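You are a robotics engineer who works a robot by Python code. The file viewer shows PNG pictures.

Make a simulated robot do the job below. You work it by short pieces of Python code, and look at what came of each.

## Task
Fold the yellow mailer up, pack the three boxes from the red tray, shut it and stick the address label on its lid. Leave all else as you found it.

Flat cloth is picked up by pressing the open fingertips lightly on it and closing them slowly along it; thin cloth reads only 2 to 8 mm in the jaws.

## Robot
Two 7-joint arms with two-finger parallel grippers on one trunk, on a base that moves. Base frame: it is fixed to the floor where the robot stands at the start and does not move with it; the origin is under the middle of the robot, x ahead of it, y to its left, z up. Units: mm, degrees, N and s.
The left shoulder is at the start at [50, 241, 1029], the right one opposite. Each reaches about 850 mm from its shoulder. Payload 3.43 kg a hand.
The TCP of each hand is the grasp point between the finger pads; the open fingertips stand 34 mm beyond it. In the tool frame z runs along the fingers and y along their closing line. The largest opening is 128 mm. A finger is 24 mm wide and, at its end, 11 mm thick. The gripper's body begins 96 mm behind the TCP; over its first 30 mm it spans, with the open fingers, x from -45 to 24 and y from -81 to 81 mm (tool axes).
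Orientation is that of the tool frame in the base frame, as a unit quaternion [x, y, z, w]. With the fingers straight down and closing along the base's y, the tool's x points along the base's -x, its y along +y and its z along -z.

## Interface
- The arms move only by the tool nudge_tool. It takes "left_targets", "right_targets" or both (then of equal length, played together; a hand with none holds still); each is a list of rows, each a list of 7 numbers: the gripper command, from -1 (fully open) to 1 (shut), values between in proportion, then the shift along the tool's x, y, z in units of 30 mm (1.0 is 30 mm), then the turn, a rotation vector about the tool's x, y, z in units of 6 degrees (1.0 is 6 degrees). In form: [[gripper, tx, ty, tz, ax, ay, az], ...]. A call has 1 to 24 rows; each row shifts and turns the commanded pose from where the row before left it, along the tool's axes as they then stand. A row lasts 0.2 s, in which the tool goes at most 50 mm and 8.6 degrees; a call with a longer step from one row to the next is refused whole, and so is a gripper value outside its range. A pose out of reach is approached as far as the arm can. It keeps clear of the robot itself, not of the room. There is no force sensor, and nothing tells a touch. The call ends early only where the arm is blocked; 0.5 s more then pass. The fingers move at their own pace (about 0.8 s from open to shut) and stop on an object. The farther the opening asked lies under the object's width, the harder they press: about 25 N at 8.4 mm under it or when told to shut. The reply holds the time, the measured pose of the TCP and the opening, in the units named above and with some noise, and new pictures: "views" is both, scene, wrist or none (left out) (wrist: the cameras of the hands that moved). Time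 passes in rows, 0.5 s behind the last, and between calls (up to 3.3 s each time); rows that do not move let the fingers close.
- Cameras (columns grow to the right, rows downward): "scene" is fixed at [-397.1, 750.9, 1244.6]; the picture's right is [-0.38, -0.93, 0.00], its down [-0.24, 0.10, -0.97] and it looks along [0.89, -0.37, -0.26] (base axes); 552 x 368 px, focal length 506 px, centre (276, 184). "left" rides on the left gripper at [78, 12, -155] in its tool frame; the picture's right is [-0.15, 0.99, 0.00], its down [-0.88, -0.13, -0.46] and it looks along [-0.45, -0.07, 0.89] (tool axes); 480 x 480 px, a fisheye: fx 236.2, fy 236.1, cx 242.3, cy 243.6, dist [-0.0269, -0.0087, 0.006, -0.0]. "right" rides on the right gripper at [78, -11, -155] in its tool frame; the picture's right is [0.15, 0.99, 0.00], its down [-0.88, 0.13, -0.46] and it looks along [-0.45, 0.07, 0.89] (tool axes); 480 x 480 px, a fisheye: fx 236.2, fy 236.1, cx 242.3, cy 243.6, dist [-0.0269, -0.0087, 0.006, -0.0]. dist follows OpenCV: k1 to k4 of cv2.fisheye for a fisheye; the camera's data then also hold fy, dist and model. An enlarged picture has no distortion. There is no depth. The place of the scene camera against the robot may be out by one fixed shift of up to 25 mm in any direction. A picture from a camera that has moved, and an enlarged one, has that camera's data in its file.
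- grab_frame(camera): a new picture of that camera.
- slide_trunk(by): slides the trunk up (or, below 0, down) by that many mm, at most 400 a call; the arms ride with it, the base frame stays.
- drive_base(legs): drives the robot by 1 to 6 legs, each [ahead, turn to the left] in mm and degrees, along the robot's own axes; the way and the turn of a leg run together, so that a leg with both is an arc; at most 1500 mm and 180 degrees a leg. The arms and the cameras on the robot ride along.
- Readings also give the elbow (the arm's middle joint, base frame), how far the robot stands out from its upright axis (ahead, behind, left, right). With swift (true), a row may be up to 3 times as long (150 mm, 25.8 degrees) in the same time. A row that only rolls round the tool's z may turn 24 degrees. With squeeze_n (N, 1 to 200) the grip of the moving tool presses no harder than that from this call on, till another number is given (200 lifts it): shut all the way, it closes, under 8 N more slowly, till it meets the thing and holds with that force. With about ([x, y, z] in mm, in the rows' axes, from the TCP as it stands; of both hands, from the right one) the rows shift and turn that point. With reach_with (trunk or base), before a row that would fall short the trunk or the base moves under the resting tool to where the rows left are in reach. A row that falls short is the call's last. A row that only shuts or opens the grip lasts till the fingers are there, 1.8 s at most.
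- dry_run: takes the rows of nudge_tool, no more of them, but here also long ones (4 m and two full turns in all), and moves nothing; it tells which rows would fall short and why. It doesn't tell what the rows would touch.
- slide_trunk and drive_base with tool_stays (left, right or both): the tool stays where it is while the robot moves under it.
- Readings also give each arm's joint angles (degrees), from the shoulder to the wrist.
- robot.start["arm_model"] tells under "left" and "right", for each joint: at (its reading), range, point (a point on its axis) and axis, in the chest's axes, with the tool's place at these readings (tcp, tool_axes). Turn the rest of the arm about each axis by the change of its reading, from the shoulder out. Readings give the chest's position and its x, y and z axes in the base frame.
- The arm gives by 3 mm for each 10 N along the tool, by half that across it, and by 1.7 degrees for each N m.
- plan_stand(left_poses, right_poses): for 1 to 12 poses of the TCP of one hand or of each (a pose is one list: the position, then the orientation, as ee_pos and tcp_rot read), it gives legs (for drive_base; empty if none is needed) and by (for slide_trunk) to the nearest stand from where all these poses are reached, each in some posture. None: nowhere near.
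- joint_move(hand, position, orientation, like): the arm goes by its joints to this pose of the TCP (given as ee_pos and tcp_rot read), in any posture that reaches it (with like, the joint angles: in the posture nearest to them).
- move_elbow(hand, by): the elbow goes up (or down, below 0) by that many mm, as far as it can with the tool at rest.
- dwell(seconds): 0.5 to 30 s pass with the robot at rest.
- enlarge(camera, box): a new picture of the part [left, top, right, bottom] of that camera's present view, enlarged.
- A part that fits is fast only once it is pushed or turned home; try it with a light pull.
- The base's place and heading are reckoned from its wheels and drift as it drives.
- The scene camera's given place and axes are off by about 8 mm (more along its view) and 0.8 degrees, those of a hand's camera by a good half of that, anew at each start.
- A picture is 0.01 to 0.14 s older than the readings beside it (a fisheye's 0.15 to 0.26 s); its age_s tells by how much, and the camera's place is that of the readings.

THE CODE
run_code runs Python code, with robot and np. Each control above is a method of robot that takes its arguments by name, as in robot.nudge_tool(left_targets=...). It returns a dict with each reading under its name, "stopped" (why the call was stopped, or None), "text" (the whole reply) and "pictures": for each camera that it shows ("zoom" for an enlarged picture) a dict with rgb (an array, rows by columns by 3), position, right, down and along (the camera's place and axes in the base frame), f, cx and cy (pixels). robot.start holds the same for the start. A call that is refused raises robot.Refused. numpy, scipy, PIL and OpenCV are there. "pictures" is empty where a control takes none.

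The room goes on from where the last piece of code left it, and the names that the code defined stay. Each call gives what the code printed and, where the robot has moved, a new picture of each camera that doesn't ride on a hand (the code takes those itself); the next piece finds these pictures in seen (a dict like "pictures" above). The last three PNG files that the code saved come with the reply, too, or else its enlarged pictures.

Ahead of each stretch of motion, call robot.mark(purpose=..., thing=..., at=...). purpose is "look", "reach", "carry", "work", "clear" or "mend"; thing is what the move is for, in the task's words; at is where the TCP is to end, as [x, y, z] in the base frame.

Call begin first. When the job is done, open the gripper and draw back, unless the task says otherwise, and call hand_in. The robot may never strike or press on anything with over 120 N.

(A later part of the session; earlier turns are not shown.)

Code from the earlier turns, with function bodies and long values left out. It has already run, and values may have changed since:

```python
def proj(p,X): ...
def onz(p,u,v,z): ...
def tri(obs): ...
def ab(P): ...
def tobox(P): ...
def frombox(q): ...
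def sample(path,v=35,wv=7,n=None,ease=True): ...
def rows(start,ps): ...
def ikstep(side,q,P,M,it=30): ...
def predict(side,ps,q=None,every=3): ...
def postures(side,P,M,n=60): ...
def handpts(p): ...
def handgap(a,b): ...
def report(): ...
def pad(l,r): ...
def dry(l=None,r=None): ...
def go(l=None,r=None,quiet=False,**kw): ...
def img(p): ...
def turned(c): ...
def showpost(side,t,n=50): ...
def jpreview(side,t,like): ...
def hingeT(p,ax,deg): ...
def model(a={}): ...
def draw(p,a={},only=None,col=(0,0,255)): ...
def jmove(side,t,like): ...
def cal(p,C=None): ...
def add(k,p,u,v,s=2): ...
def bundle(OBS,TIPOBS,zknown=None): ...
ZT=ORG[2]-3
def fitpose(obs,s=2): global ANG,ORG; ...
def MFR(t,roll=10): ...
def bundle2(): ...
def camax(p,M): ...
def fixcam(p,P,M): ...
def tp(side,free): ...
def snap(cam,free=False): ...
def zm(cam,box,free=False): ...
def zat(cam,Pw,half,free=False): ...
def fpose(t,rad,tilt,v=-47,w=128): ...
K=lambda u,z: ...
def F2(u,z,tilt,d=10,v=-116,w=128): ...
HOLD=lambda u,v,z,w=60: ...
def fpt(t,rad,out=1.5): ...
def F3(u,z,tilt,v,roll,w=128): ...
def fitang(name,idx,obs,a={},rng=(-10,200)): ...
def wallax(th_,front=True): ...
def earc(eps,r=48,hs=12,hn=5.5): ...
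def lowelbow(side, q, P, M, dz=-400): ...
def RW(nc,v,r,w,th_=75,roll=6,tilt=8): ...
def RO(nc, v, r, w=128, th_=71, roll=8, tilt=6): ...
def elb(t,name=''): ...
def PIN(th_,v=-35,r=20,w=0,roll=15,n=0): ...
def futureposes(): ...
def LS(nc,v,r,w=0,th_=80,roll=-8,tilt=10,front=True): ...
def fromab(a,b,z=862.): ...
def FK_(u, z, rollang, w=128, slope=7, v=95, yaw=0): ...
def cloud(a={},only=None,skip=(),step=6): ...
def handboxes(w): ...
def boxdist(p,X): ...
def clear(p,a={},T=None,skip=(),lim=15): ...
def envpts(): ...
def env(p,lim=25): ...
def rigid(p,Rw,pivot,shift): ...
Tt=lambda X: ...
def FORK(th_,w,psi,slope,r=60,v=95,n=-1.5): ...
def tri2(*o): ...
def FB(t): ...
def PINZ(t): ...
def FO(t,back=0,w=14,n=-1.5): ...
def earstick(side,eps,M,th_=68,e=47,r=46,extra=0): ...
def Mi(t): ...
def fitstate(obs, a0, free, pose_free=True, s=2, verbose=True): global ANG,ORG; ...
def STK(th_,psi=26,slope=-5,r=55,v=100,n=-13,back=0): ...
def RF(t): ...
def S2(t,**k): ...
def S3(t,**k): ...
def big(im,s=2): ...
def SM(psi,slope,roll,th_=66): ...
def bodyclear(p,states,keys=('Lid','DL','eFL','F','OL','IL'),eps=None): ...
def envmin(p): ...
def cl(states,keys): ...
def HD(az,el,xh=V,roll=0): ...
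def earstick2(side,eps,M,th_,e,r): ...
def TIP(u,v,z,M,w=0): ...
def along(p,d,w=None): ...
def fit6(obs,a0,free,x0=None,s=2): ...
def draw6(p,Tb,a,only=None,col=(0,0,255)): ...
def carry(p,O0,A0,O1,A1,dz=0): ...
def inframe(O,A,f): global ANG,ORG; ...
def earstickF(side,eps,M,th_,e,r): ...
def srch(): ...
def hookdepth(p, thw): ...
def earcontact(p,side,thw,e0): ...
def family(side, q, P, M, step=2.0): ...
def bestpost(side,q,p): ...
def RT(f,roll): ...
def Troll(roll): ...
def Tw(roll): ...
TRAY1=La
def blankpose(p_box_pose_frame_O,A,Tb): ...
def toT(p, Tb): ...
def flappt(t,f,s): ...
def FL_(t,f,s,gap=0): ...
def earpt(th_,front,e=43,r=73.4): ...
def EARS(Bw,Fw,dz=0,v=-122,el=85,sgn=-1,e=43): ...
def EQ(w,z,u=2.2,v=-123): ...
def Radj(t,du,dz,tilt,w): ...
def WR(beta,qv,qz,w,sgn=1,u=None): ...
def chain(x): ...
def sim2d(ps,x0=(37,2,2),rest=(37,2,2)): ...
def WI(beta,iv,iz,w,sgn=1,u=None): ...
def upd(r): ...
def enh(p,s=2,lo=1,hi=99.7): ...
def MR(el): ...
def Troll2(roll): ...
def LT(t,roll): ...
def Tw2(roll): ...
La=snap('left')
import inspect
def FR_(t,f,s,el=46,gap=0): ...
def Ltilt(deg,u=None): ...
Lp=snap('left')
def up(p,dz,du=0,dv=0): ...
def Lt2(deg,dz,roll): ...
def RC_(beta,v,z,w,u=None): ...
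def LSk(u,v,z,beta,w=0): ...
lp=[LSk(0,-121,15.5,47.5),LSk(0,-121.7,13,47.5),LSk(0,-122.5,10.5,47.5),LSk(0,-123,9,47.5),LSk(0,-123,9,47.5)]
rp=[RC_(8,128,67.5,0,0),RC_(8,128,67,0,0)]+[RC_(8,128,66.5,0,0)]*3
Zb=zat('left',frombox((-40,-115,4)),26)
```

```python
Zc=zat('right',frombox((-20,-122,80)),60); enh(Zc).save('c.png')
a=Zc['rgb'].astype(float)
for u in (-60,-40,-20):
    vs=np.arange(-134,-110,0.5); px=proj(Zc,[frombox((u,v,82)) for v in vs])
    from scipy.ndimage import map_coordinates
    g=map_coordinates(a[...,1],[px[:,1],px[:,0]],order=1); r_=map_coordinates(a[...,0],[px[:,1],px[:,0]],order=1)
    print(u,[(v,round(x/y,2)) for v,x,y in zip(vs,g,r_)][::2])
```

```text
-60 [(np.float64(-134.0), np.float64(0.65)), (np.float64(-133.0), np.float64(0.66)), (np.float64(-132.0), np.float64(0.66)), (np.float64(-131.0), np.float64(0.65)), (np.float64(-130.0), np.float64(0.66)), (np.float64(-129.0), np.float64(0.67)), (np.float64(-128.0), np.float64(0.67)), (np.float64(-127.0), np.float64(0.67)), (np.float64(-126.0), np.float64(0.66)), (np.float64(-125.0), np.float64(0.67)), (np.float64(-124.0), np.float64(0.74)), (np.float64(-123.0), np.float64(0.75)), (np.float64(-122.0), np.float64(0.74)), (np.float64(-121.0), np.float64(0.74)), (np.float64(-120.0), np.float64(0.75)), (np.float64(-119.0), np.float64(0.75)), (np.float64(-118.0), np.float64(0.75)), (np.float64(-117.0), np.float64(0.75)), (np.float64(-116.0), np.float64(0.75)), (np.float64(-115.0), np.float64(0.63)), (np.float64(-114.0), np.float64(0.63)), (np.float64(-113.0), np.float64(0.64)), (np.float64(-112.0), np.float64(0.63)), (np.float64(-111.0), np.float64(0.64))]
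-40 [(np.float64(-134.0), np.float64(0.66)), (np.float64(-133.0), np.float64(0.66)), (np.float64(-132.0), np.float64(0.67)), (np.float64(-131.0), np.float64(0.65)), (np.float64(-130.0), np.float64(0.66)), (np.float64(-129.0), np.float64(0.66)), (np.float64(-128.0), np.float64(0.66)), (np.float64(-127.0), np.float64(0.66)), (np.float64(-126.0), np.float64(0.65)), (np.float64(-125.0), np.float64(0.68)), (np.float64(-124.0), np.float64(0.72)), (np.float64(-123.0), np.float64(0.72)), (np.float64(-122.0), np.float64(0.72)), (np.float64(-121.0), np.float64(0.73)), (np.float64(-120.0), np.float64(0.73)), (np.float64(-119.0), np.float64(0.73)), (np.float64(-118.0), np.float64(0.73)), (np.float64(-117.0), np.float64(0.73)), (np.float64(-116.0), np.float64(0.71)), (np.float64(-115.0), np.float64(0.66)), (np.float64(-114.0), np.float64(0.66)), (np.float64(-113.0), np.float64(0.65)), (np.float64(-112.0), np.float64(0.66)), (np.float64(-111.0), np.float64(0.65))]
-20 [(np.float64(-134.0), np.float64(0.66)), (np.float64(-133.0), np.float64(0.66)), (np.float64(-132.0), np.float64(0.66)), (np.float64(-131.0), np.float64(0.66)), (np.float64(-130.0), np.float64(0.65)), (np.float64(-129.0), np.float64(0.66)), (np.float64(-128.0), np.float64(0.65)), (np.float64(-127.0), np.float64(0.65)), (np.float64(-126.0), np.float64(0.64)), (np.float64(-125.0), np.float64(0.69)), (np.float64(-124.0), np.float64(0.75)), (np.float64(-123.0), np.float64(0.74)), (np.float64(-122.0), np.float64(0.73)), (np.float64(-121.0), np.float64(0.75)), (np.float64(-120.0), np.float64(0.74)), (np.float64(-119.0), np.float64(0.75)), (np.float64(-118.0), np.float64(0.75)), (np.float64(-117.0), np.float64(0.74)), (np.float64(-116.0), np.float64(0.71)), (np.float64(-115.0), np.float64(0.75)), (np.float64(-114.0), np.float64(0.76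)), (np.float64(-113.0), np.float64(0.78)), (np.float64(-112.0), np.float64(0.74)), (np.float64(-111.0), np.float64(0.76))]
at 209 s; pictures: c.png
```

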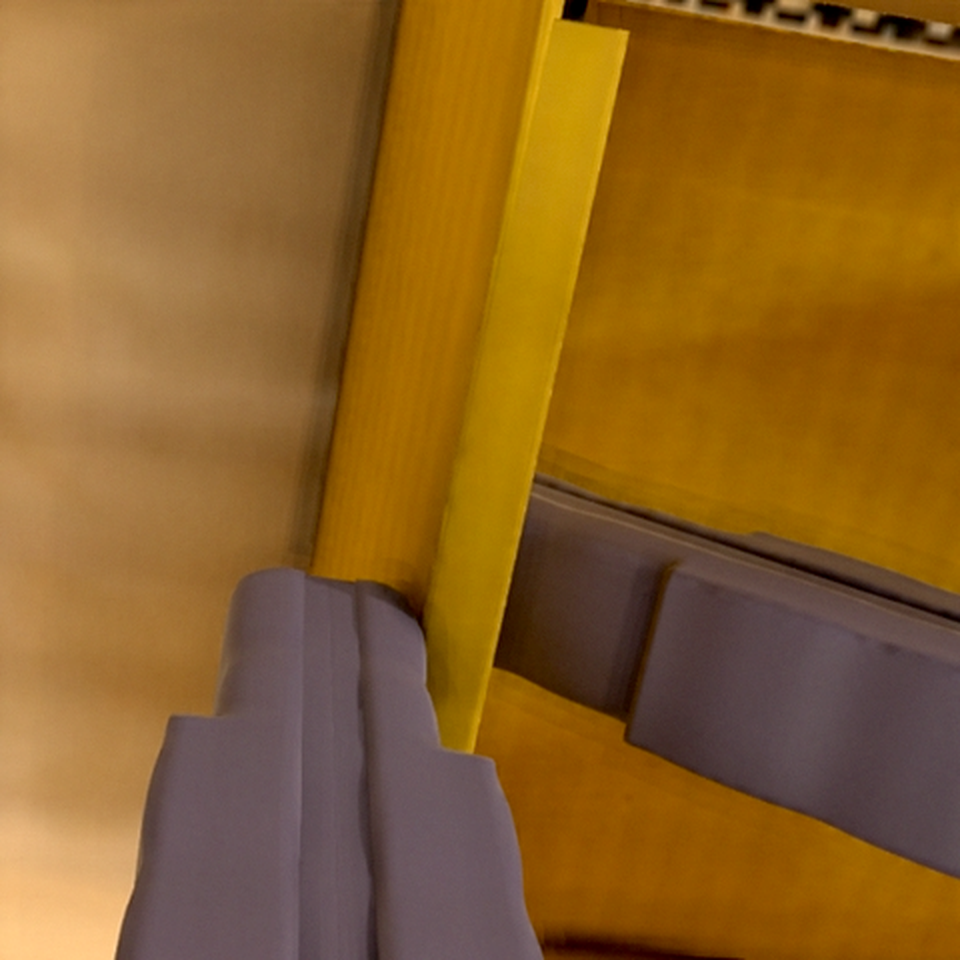

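```python
lp=[LSk(0,-119.5,12,47.5),LSk(0,-116,14.5,47.5),LSk(0,-113.5,15.5,47.5)]+[LSk(0,-113.5,15.5,47.5)]*6+[LSk(0,-115,15,47.5),LSk(0,-116.5,14,47.5),LSk(0,-117.5,13,47.5),LSk(0,-117.5,13,47.5)]
rp=[RC_(8,131.5,68,0,0),RC_(8,135.5,69.5,0,0),RC_(8,139,73,0,0),RC_(6,140,84,0,0),RC_(3,138,91,10,0),RC_(1,134,91,21,0),RC_(0,131.8,87,23,0),RC_(0,131.5,82,23,0),RC_(0,131.3,77,23,0),RC_(0,130.7,72,23,0),RC_(0,130.2,68,23,0),RC_(0,130,67,23,0),RC_(0,130,67,23,0)]
robot.mark(purpose='work',thing='tabs of the right side wall',at=[float(x) for x in rp[-1][0]])
go(lp,rp)
Zb=zat('left',frombox((-40,-115,4)),26); enh(Zb).save('a.png')
enh(zat('scene',frombox((-70,0,80)),35)).save('b.png')
enh(zat('right',frombox((0,-110,70)),70)).save('c.png')
```

```text
left tcp box [  0.89 -93.41  35.47] off [ 0.89 -0.98 -0.5 ] rot off [ 0.07 -0.08  0.1 ] w 0.1 q [ 52  48 -72 103  92 -44  50] elbow ab [ 508.  259. 1090.]
right tcp box [   0.85 -127.87  102.27] off [0.85 2.13 1.27] rot off [ 0.18 -0.27 -0.16] w 23.1 q [  83    5  -84   78  -98   93 -119] elbow ab [ 479. -463. 1181.]
t 211.5 chest [227.3, -48.4, 1219.5]
at 211 s; pictures: scene, a.png, b.png, c.png
```

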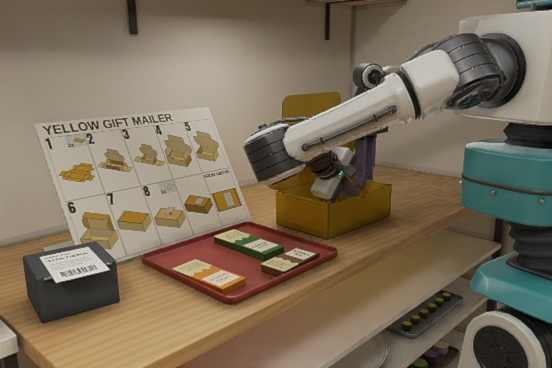

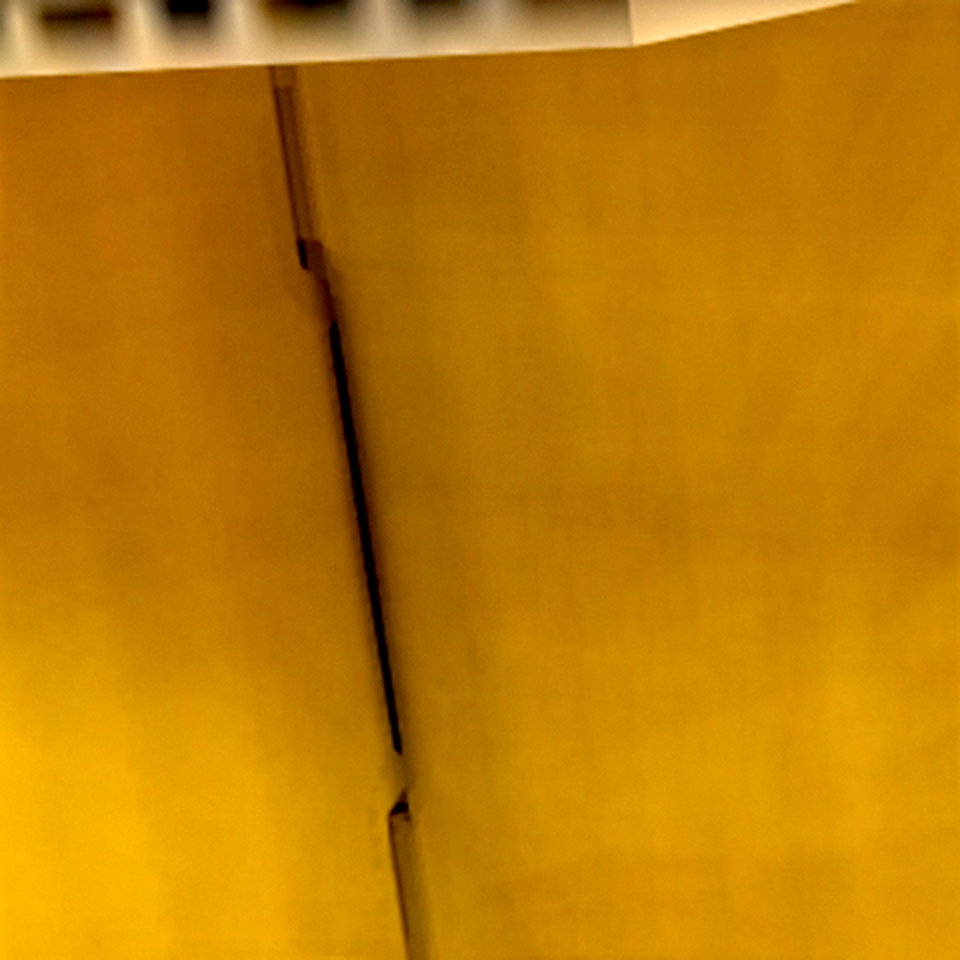

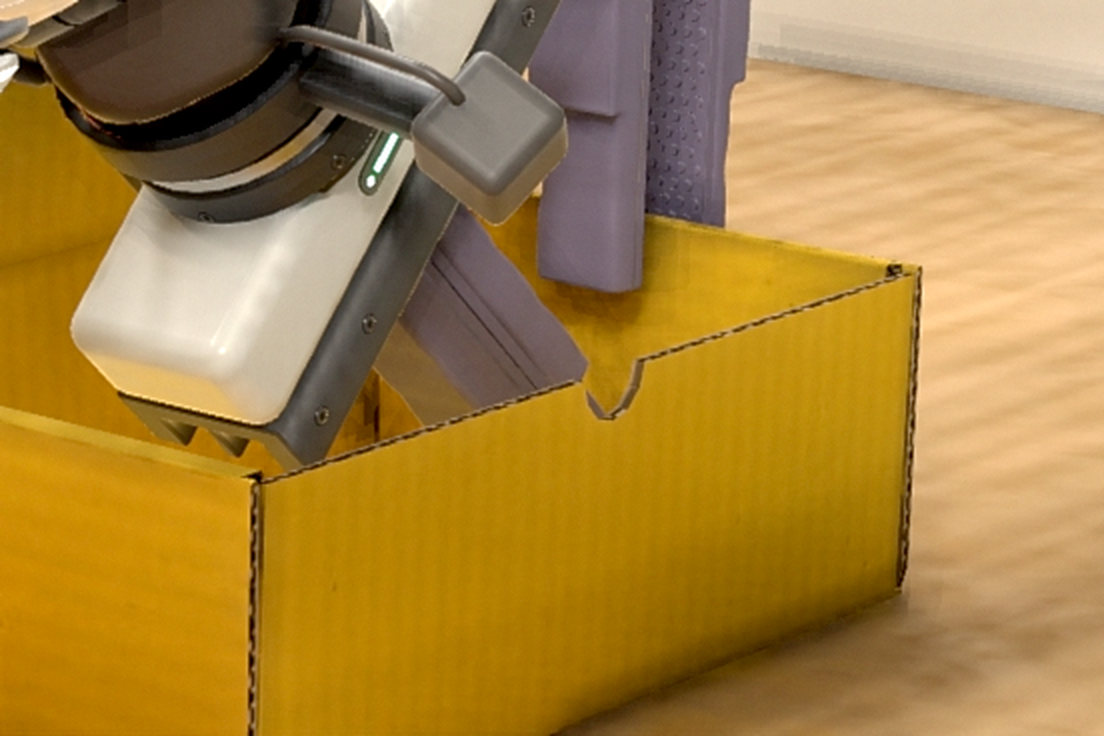

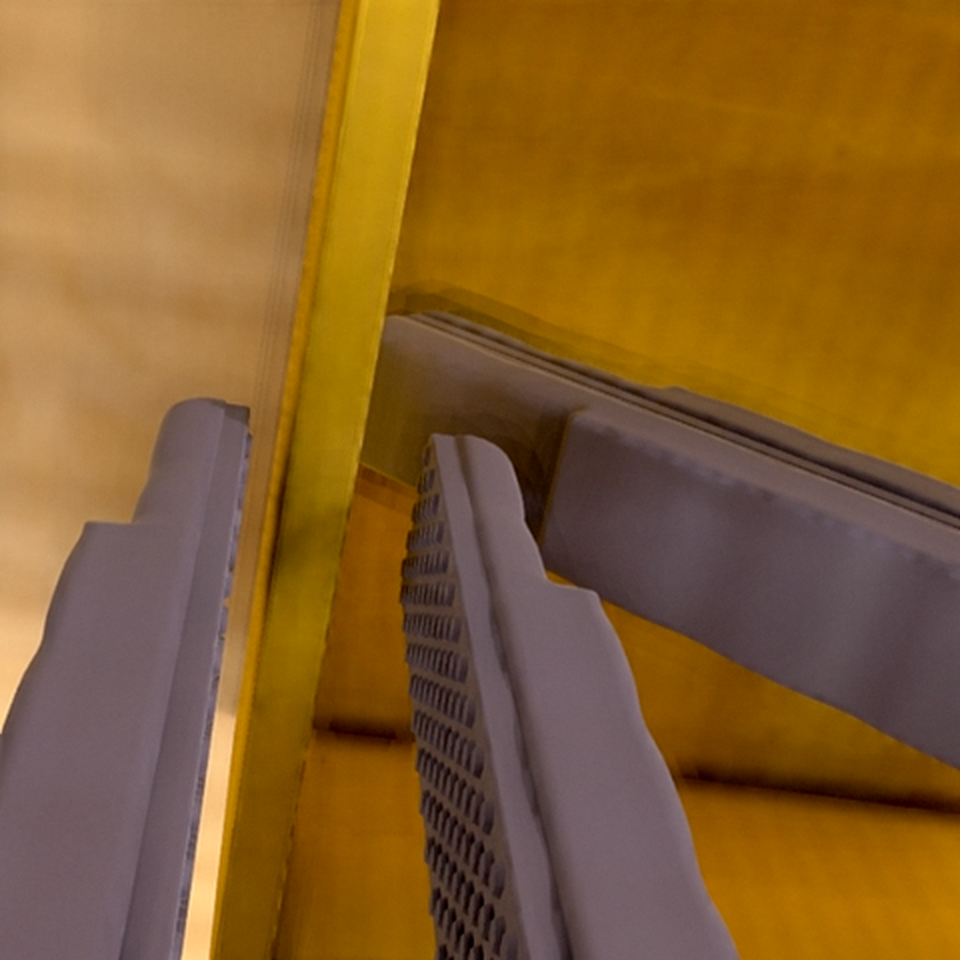

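```python
def stripv(Zc,us=(-55,-35,-20),lo=-150,hi=-105,z=81.7):
    a=Zc['rgb'].astype(float); out=[]
    for u in us:
        vs=np.arange(lo,hi,0.25); px=proj(Zc,[frombox((u,v,z)) for v in vs])
        g=map_coordinates(a[...,1],[px[:,1],px[:,0]],order=1); r_=map_coordinates(a[...,0],[px[:,1],px[:,0]],order=1); b_=map_coordinates(a[...,2],[px[:,1],px[:,0]],order=1)
        m=(g/r_>0.7)&(b_/r_<0.3); out.append((u,vs[m].min() if m.any() else None,vs[m].max() if m.any() else None))
    return out
for i in range(2):
    Zc=zat('right',frombox((-20,-128,80)),60); print(stripv(Zc), np.round(tobox(Zc['position']),1))
enh(Zc).save('c.png')
```

```text
[(-55, np.float64(-134.0), np.float64(-125.25)), (-35, np.float64(-134.0), np.float64(-125.5)), (-20, np.float64(-134.0), np.float64(-123.5))] [ -74.5 -139.8  257.1]
[(-55, np.float64(-134.0), np.float64(-125.25)), (-35, np.float64(-134.0), np.float64(-125.5)), (-20, np.float64(-134.0), np.float64(-124.0))] [ -74.5 -139.8  257.1]
at 211 s; pictures: c.png
```

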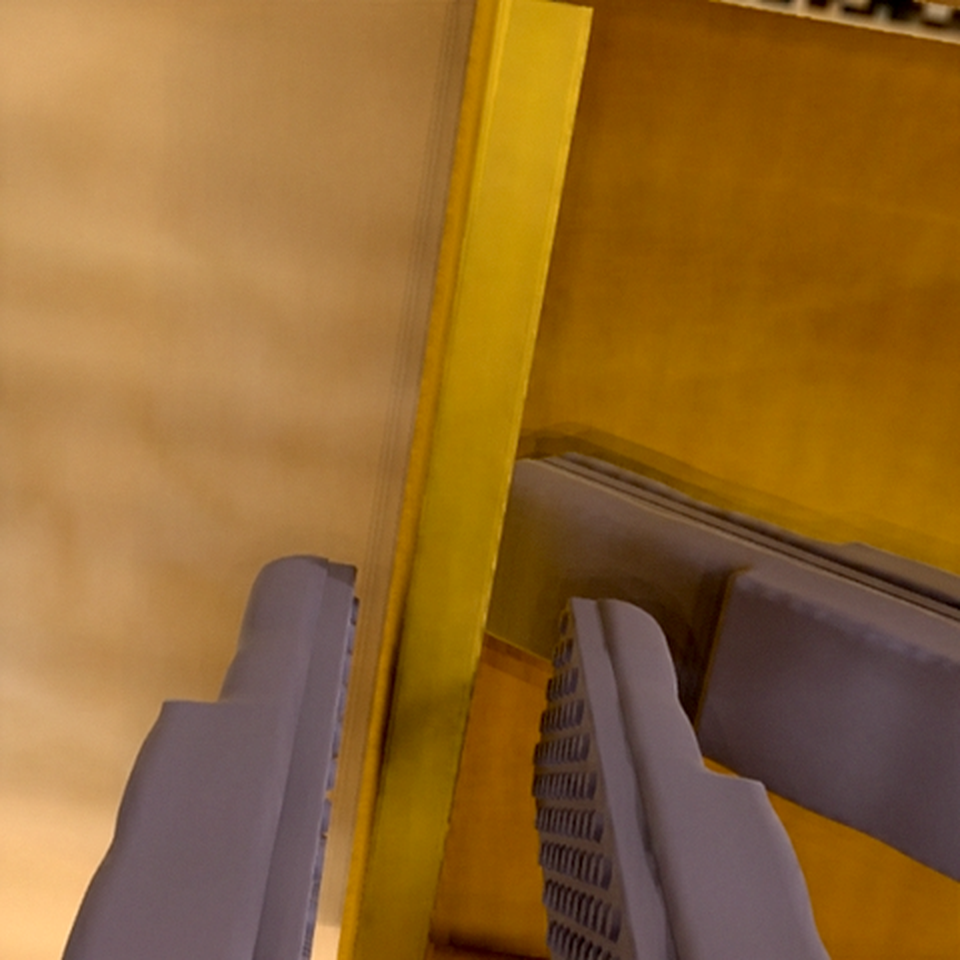

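```python
rp=[RC_(0,130.5,78,23,0),RC_(0,132.5,87,23,0),RC_(0,139,90,23,0),RC_(0,143.3,87,23,0),RC_(0,143.5,82,23,0),RC_(0,143.5,77,23,0),RC_(0,143.5,72,23,0),RC_(0,143.5,68,23,0),RC_(0,143.5,68,23,0)]
robot.mark(purpose='work',thing='tabs of the right side wall',at=[float(x) for x in rp[-1][0]])
go(None,rp)
Zb=zat('left',frombox((-40,-122,4)),26); enh(Zb).save('a.png')
enh(zat('scene',frombox((-70,0,80)),35)).save('b.png')
enh(zat('right',frombox((0,-120,70)),70)).save('c.png')
```

```text
left tcp box [  0.01 -91.48  36.87] off [0.01 0.96 0.9 ] rot off [-0.1  -0.36 -0.03] w 0.1 q [ 52  48 -72 103  92 -44  50] elbow ab [ 507.  258. 1088.]
right tcp box [  -0.39 -141.26  115.27] off [-0.39  2.24 13.27] rot off [ 0.54 -0.23 -0.16] w 22.6 q [  84    7  -83   79  -97   94 -120] elbow ab [ 478. -474. 1187.]
t 213.3 chest [225.6, -50.5, 1218.8]
at 213 s; pictures: scene, a.png, b.png, c.png
```

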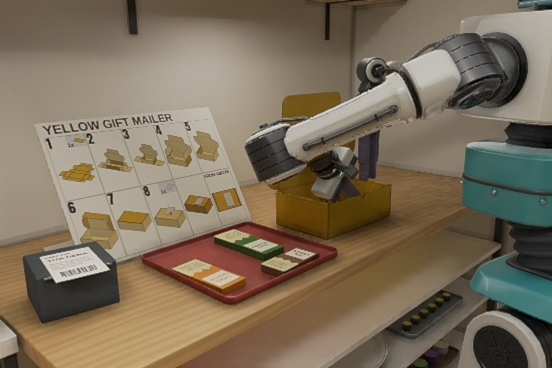

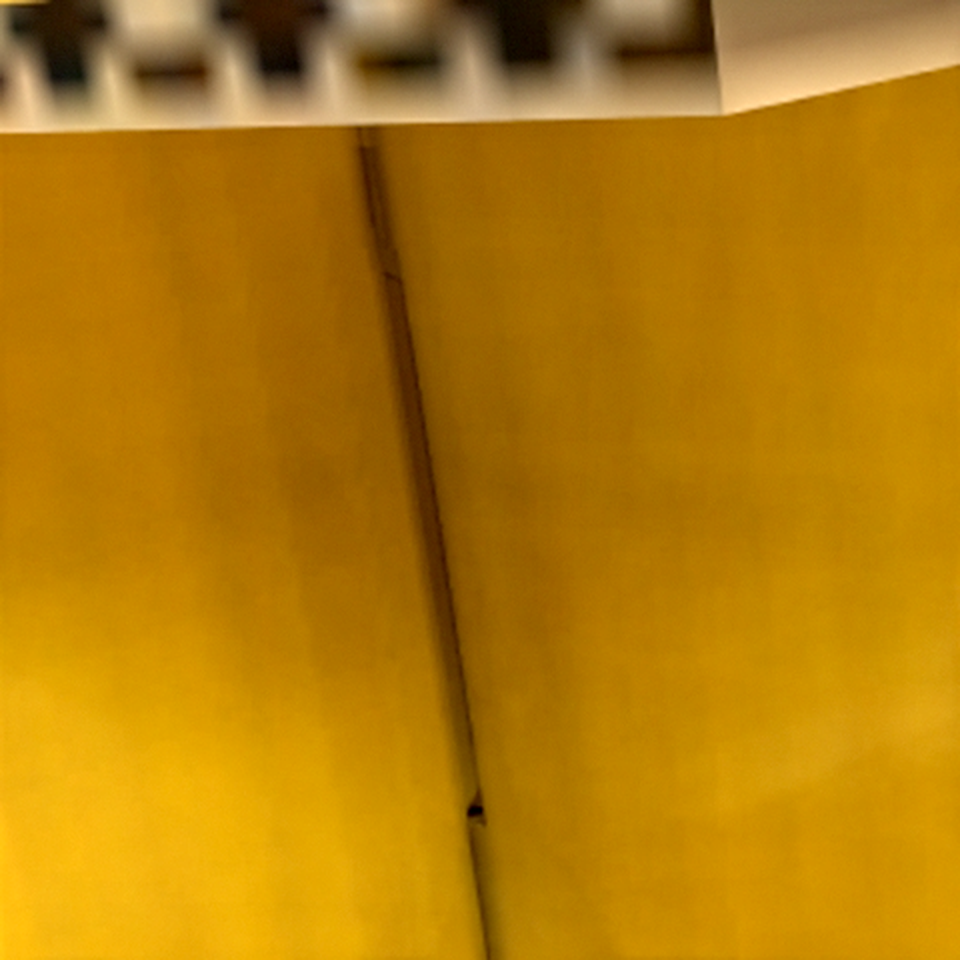

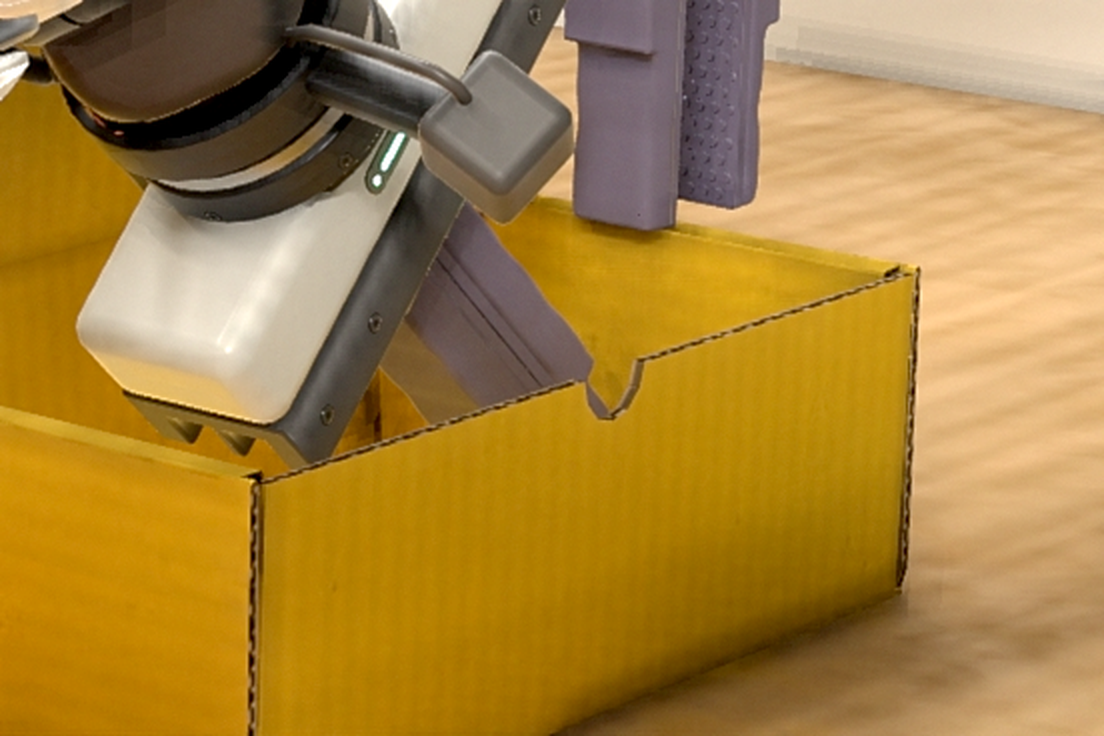

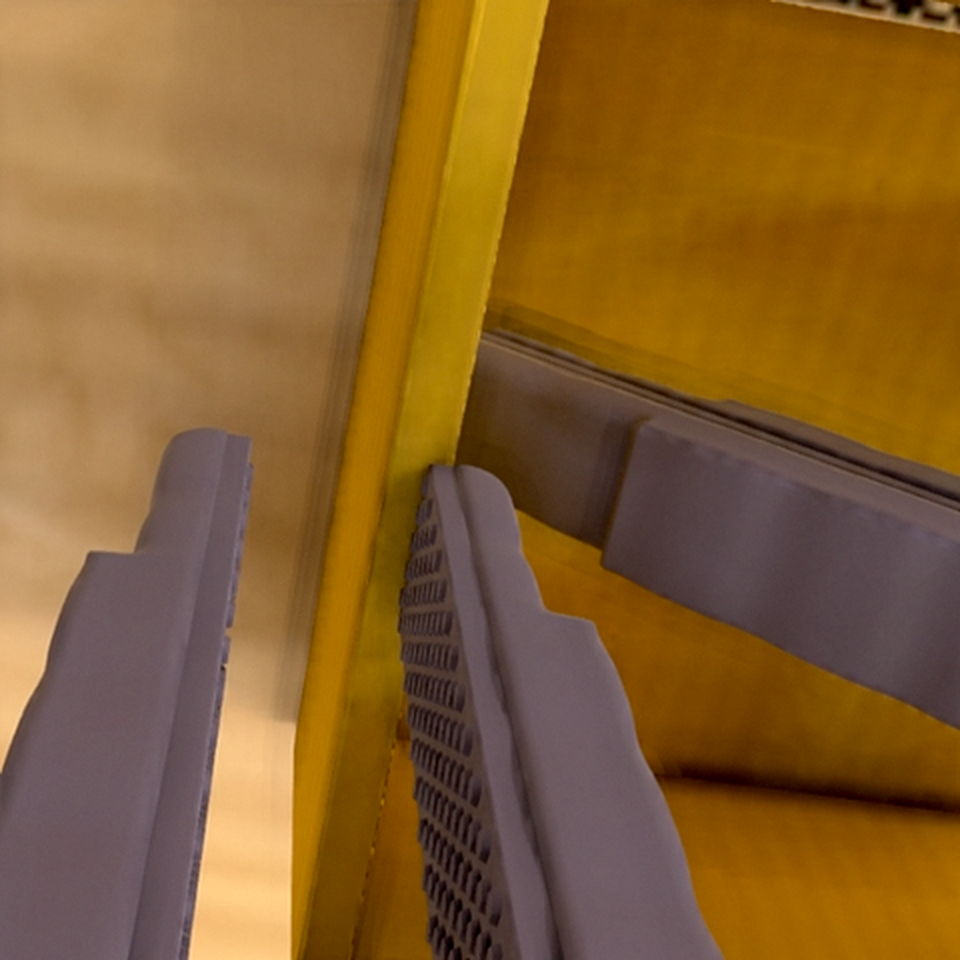

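```python
Z6=zm('scene',[70,185,190,265]); enh(Z6).save('a.png')
Zt=zm('scene',[165,215,325,322]); enh(Zt).save('b.png')
big(img(Lp).crop((270,80,480,320)),4).save('c.png')
print(np.round(tobox(Lp['position'])))
```

```text
[-49. 129. 245.]
at 213 s; pictures: a.png, b.png, c.png
```

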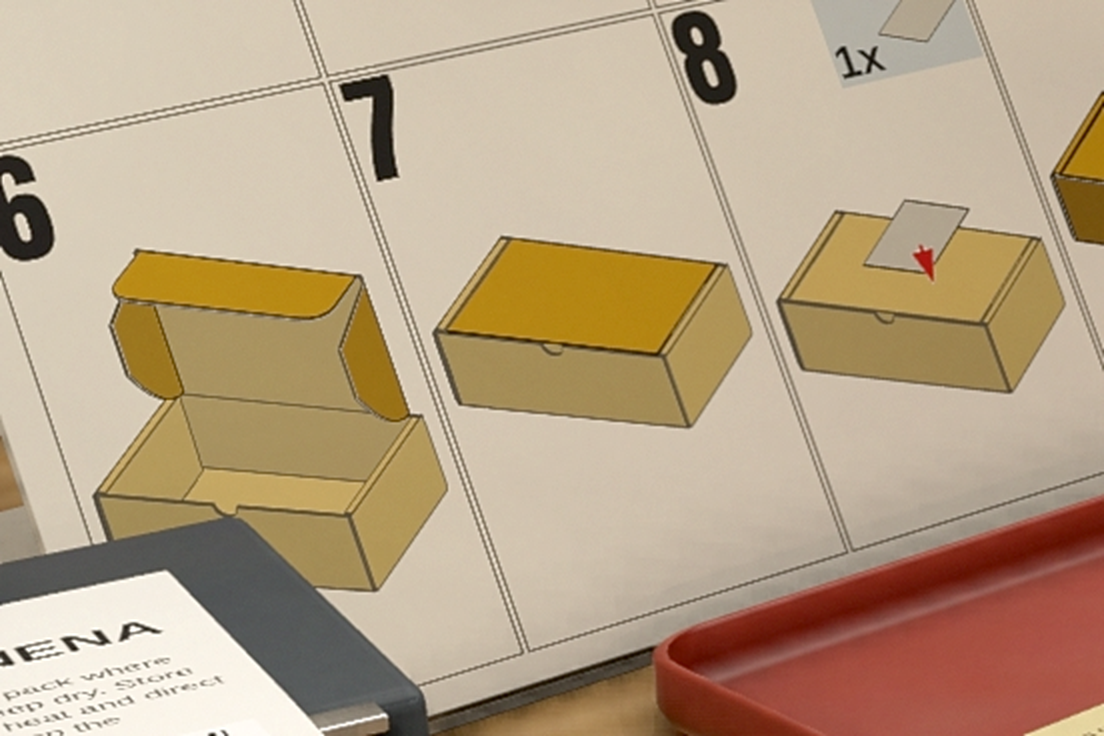

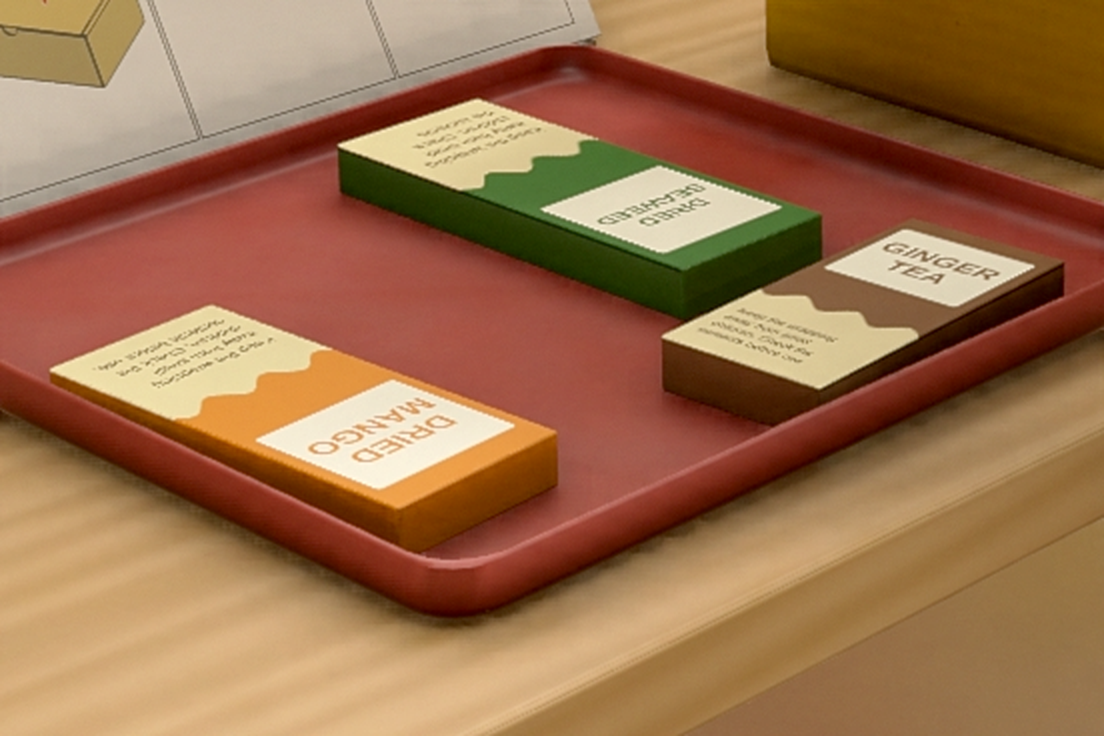

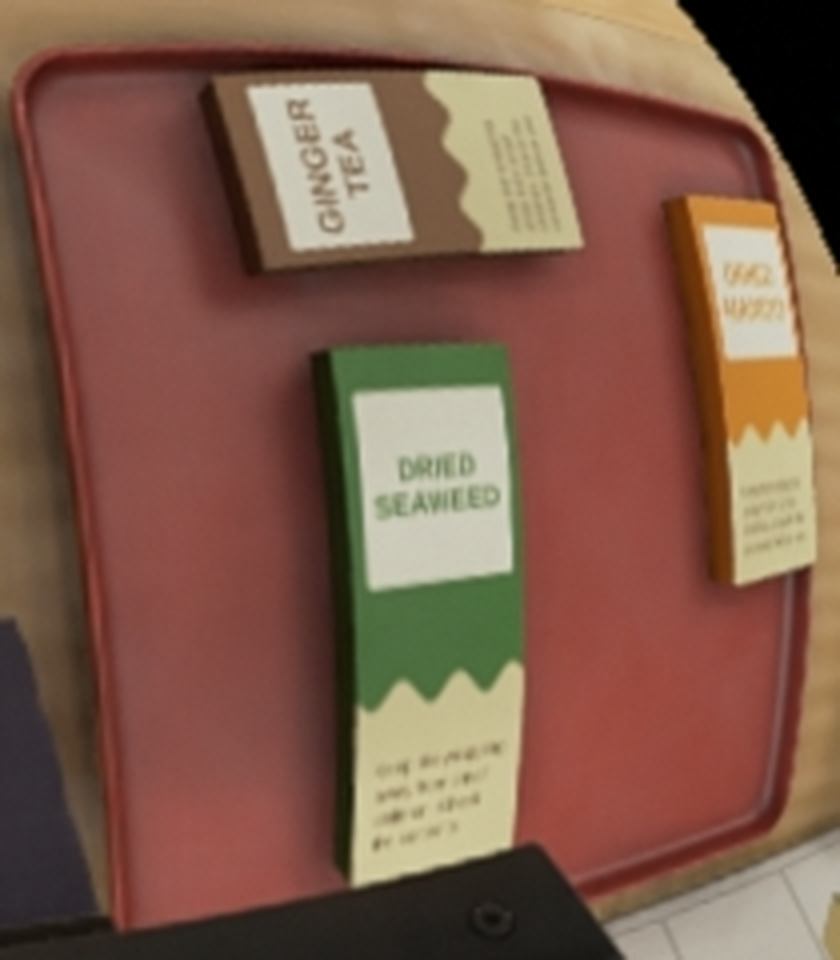

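```python
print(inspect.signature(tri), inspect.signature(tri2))
def ray_(p,u,v):
    a=onz(p,u,v,p['position'][2]-100)-p['position']; return p['position'],a/np.linalg.norm(a)
def TR(*obs):
    A_m=np.zeros((3,3)); b_v=np.zeros(3); R_s=[ray_(*o) for o in obs]
    for o,d in R_s: Pm=np.eye(3)-np.outer(d,d); A_m+=Pm; b_v+=Pm@o
    X_=np.linalg.solve(A_m,b_v); return X_,[round(float(np.linalg.norm(np.cross(X_-o,d))),1) for o,d in R_s]
Sx=lambda u,v:(Zt,u/2,v/2); Lx=lambda u,v:(Lp,270+u/4,80+v/4)
C_={'sFR':(Sx(821,214),Lx(328,348)),'sFL':(Sx(683,271),Lx(508,343)),'sBR':(Sx(474,99),Lx(354,886)),
'gRF':(Sx(1063,263),Lx(215,75)),'gLF':(Sx(819,389),Lx(539,75)),'gLB':(Sx(663,338),Lx(583,247)),'gRB':(Sx(917,219),Lx(261,270)),
'mFR':(Sx(557,433),Lx(682,196)),'mFL':(Sx(398,511),Lx(775,201)),'mBL':(Sx(50,372),Lx(815,565)),'mBR':(Sx(212,306),Lx(734,586))}
CO={}
for k,o in C_.items():
    X_,e=TR(*o); CO[k]=X_; print(k,np.round(ab(X_)-[0,0,ZT],1),e)
d=lambda a,b:round(float(np.linalg.norm(CO[a]-CO[b])),1)
print('sea',d('sFR','sBR'),d('sFR','sFL'),'gin',d('gRF','gLF'),d('gRB','gLB'),d('gLF','gLB'),d('gRF','gRB'),'man',d('mFR','mBR'),d('mFL','mBL'),d('mFR','mFL'),d('mBR','mBL'))
for k,(u,v) in {'sFL':(684,318),'gLB':(663,390),'mFR':(557,485)}.items():
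    zs=np.arange(0,30,0.25); px=proj(Zt,[CO[k]-[0,0,z] for z in zs]); print(k,zs[np.argmin(abs(px[:,1]-v/2))])
```

```text
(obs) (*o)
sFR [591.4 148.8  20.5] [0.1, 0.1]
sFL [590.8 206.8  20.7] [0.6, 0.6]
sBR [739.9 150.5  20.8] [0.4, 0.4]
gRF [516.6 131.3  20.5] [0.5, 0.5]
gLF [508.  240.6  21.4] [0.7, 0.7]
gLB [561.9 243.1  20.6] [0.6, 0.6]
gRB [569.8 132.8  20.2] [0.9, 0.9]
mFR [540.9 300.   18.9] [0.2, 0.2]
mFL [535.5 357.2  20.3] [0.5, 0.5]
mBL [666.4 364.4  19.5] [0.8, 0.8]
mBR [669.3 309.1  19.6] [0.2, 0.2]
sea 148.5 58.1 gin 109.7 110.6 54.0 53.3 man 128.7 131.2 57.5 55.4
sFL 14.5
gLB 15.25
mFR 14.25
at 213 s; pictures: none, as the robot has not moved
```

```python
Zu=zm('scene',[165,255,255,315]); enh(Zu).save('a.png')
print([ (k,np.round(ab(globals()[k]['position']))) for k in ['La','TRAY1','Lp'] if k in globals()])
for z in (16,18,20,22):
    print(z,'scene left',[np.round(ab(onz(Zt,u/2,v/2,ZT+z))[:2],1).tolist() for u,v in [(0,358),(200,457),(400,553)]],'L left',[np.round(ab(onz(*Lx(u,v),ZT+z))[:2],1).tolist() for u,v in [(779,170),(808,640),(795,780)]])
    print('   scene front',[np.round(ab(onz(Zt,u/2,v/2,ZT+z))[:2],1).tolist() for u,v in [(520,549),(800,420),(1100,287)]],'L front',[np.round(ab(onz(*Lx(u,v),ZT+z))[:2],1).tolist() for u,v in [(100,47),(350,54),(700,105)]])
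big(img(TRAY1),2).save('b.png'); big(img(La),2).save('c.png')
```

```text
[('La', array([ 557.,   83., 1084.])), ('TRAY1', array([ 498.,  173., 1029.])), ('Lp', array([ 605.,   46., 1104.]))]
16 scene left [[689.2, 364.0], [600.9, 365.4], [524.5, 365.6]] L left [[521.4, 372.0], [696.2, 368.0], [752.9, 371.2]]
   scene front [[505.4, 345.2], [506.1, 248.8], [504.6, 128.9]] L front [[506.1, 104.0], [507.0, 176.0], [503.8, 327.4]]
18 scene left [[685.2, 366.6], [597.3, 367.9], [521.4, 368.1]] L left [[522.2, 369.1], [695.4, 365.2], [751.6, 368.4]]
   scene front [[502.4, 347.9], [503.1, 252.0], [501.6, 132.8]] L front [[506.9, 103.5], [507.9, 174.9], [504.7, 325.0]]
20 scene left [[681.2, 369.1], [593.8, 370.5], [518.3, 370.7]] L left [[522.9, 366.3], [694.6, 362.4], [750.3, 365.5]]
   scene front [[499.4, 350.5], [500.1, 255.2], [498.6, 136.6]] L front [[507.8, 103.0], [508.7, 173.8], [505.6, 322.5]]
22 scene left [[677.2, 371.7], [590.3, 373.1], [515.2, 373.3]] L left [[523.6, 363.5], [693.8, 359.6], [749.1, 362.7]]
   scene front [[496.4, 353.2], [497.0, 258.4], [495.6, 140.4]] L front [[508.6, 102.5], [509.6, 172.6], [506.5, 320.1]]
at 213 s; pictures: a.png, b.png, c.png
```

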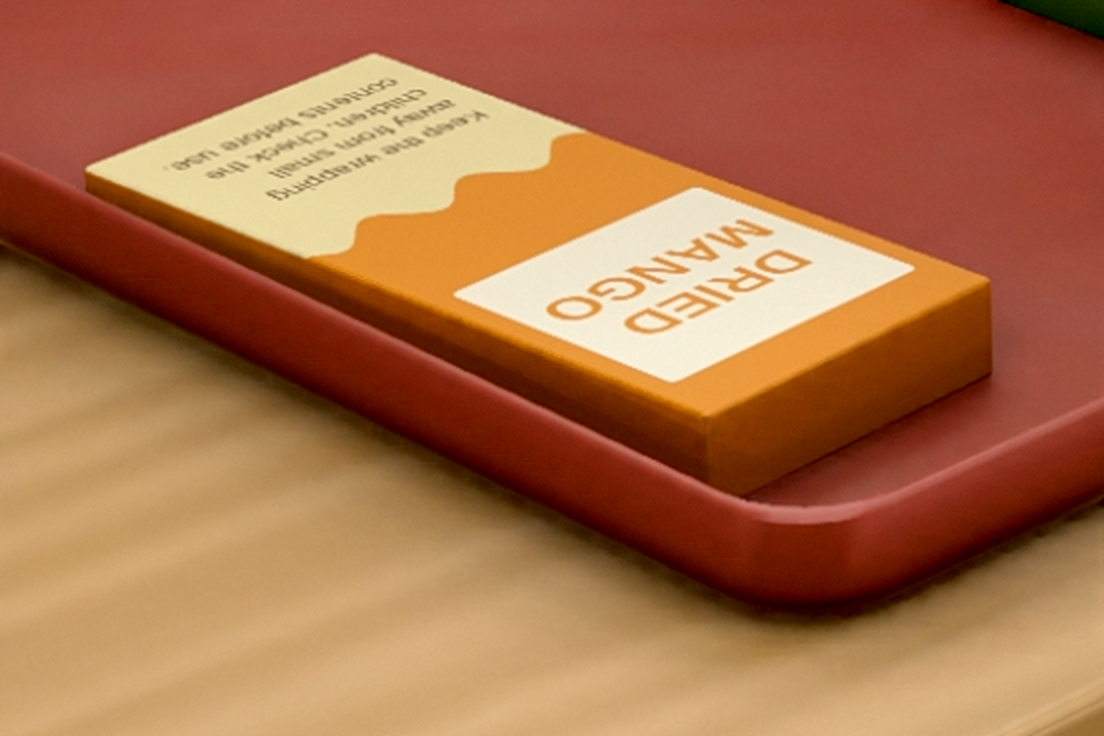

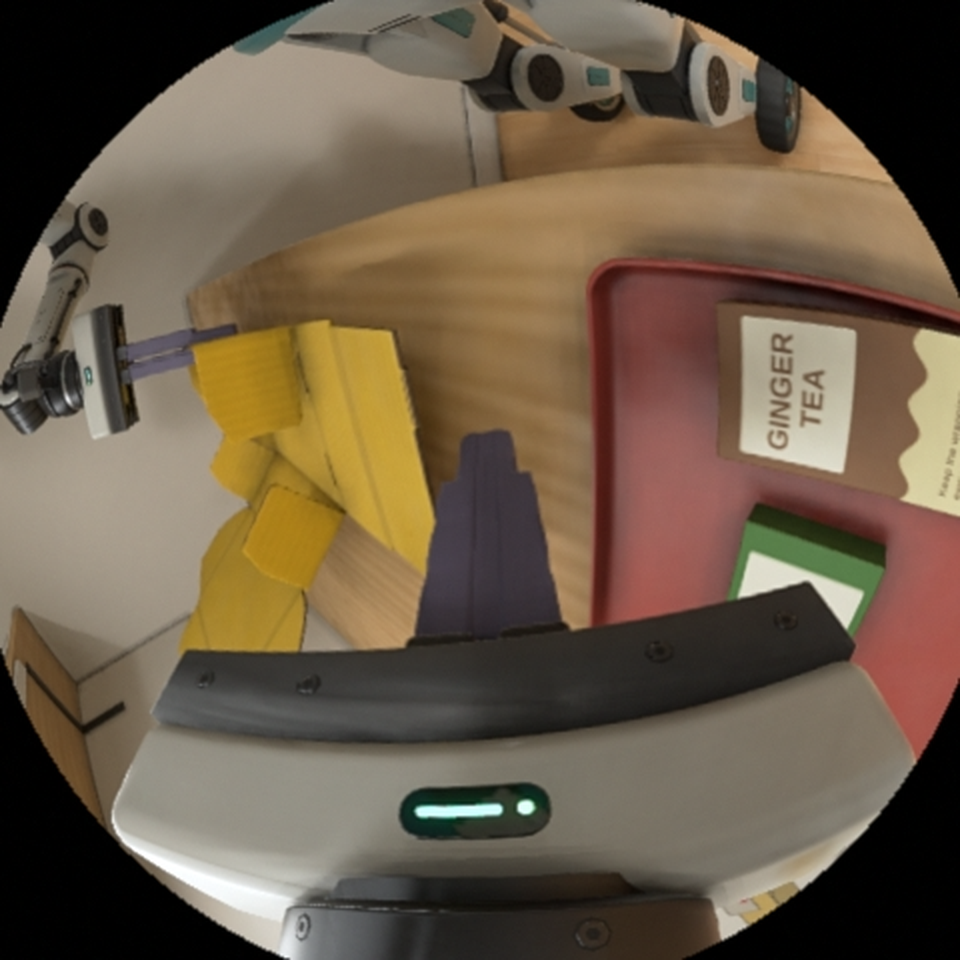

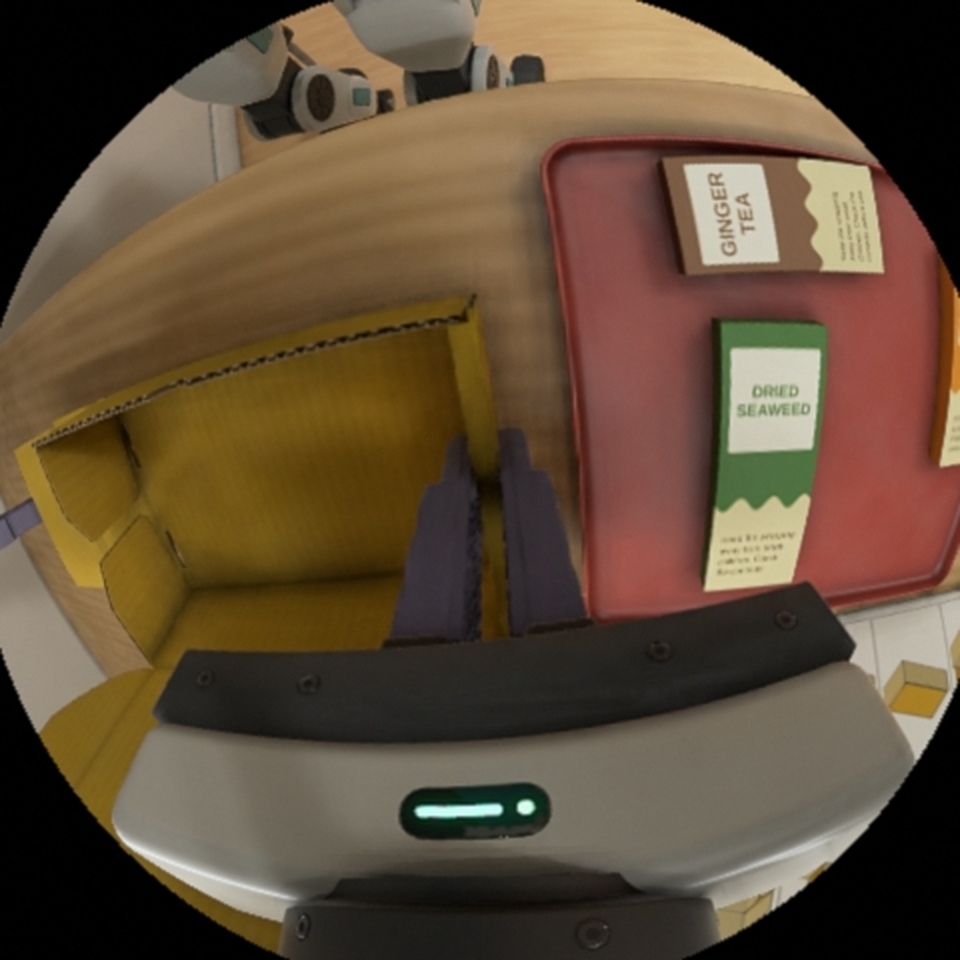

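```python
Za=zat('scene',frombox((0,-10,150)),95); Zb=zat('scene',frombox((0,-10,50)),55)
enh(Za).save('a.png'); enh(Zb).save('b.png'); Rp=snap('right'); enh(Rp).save('c.png')
```

```text
at 213 s; pictures: a.png, b.png, c.png
```

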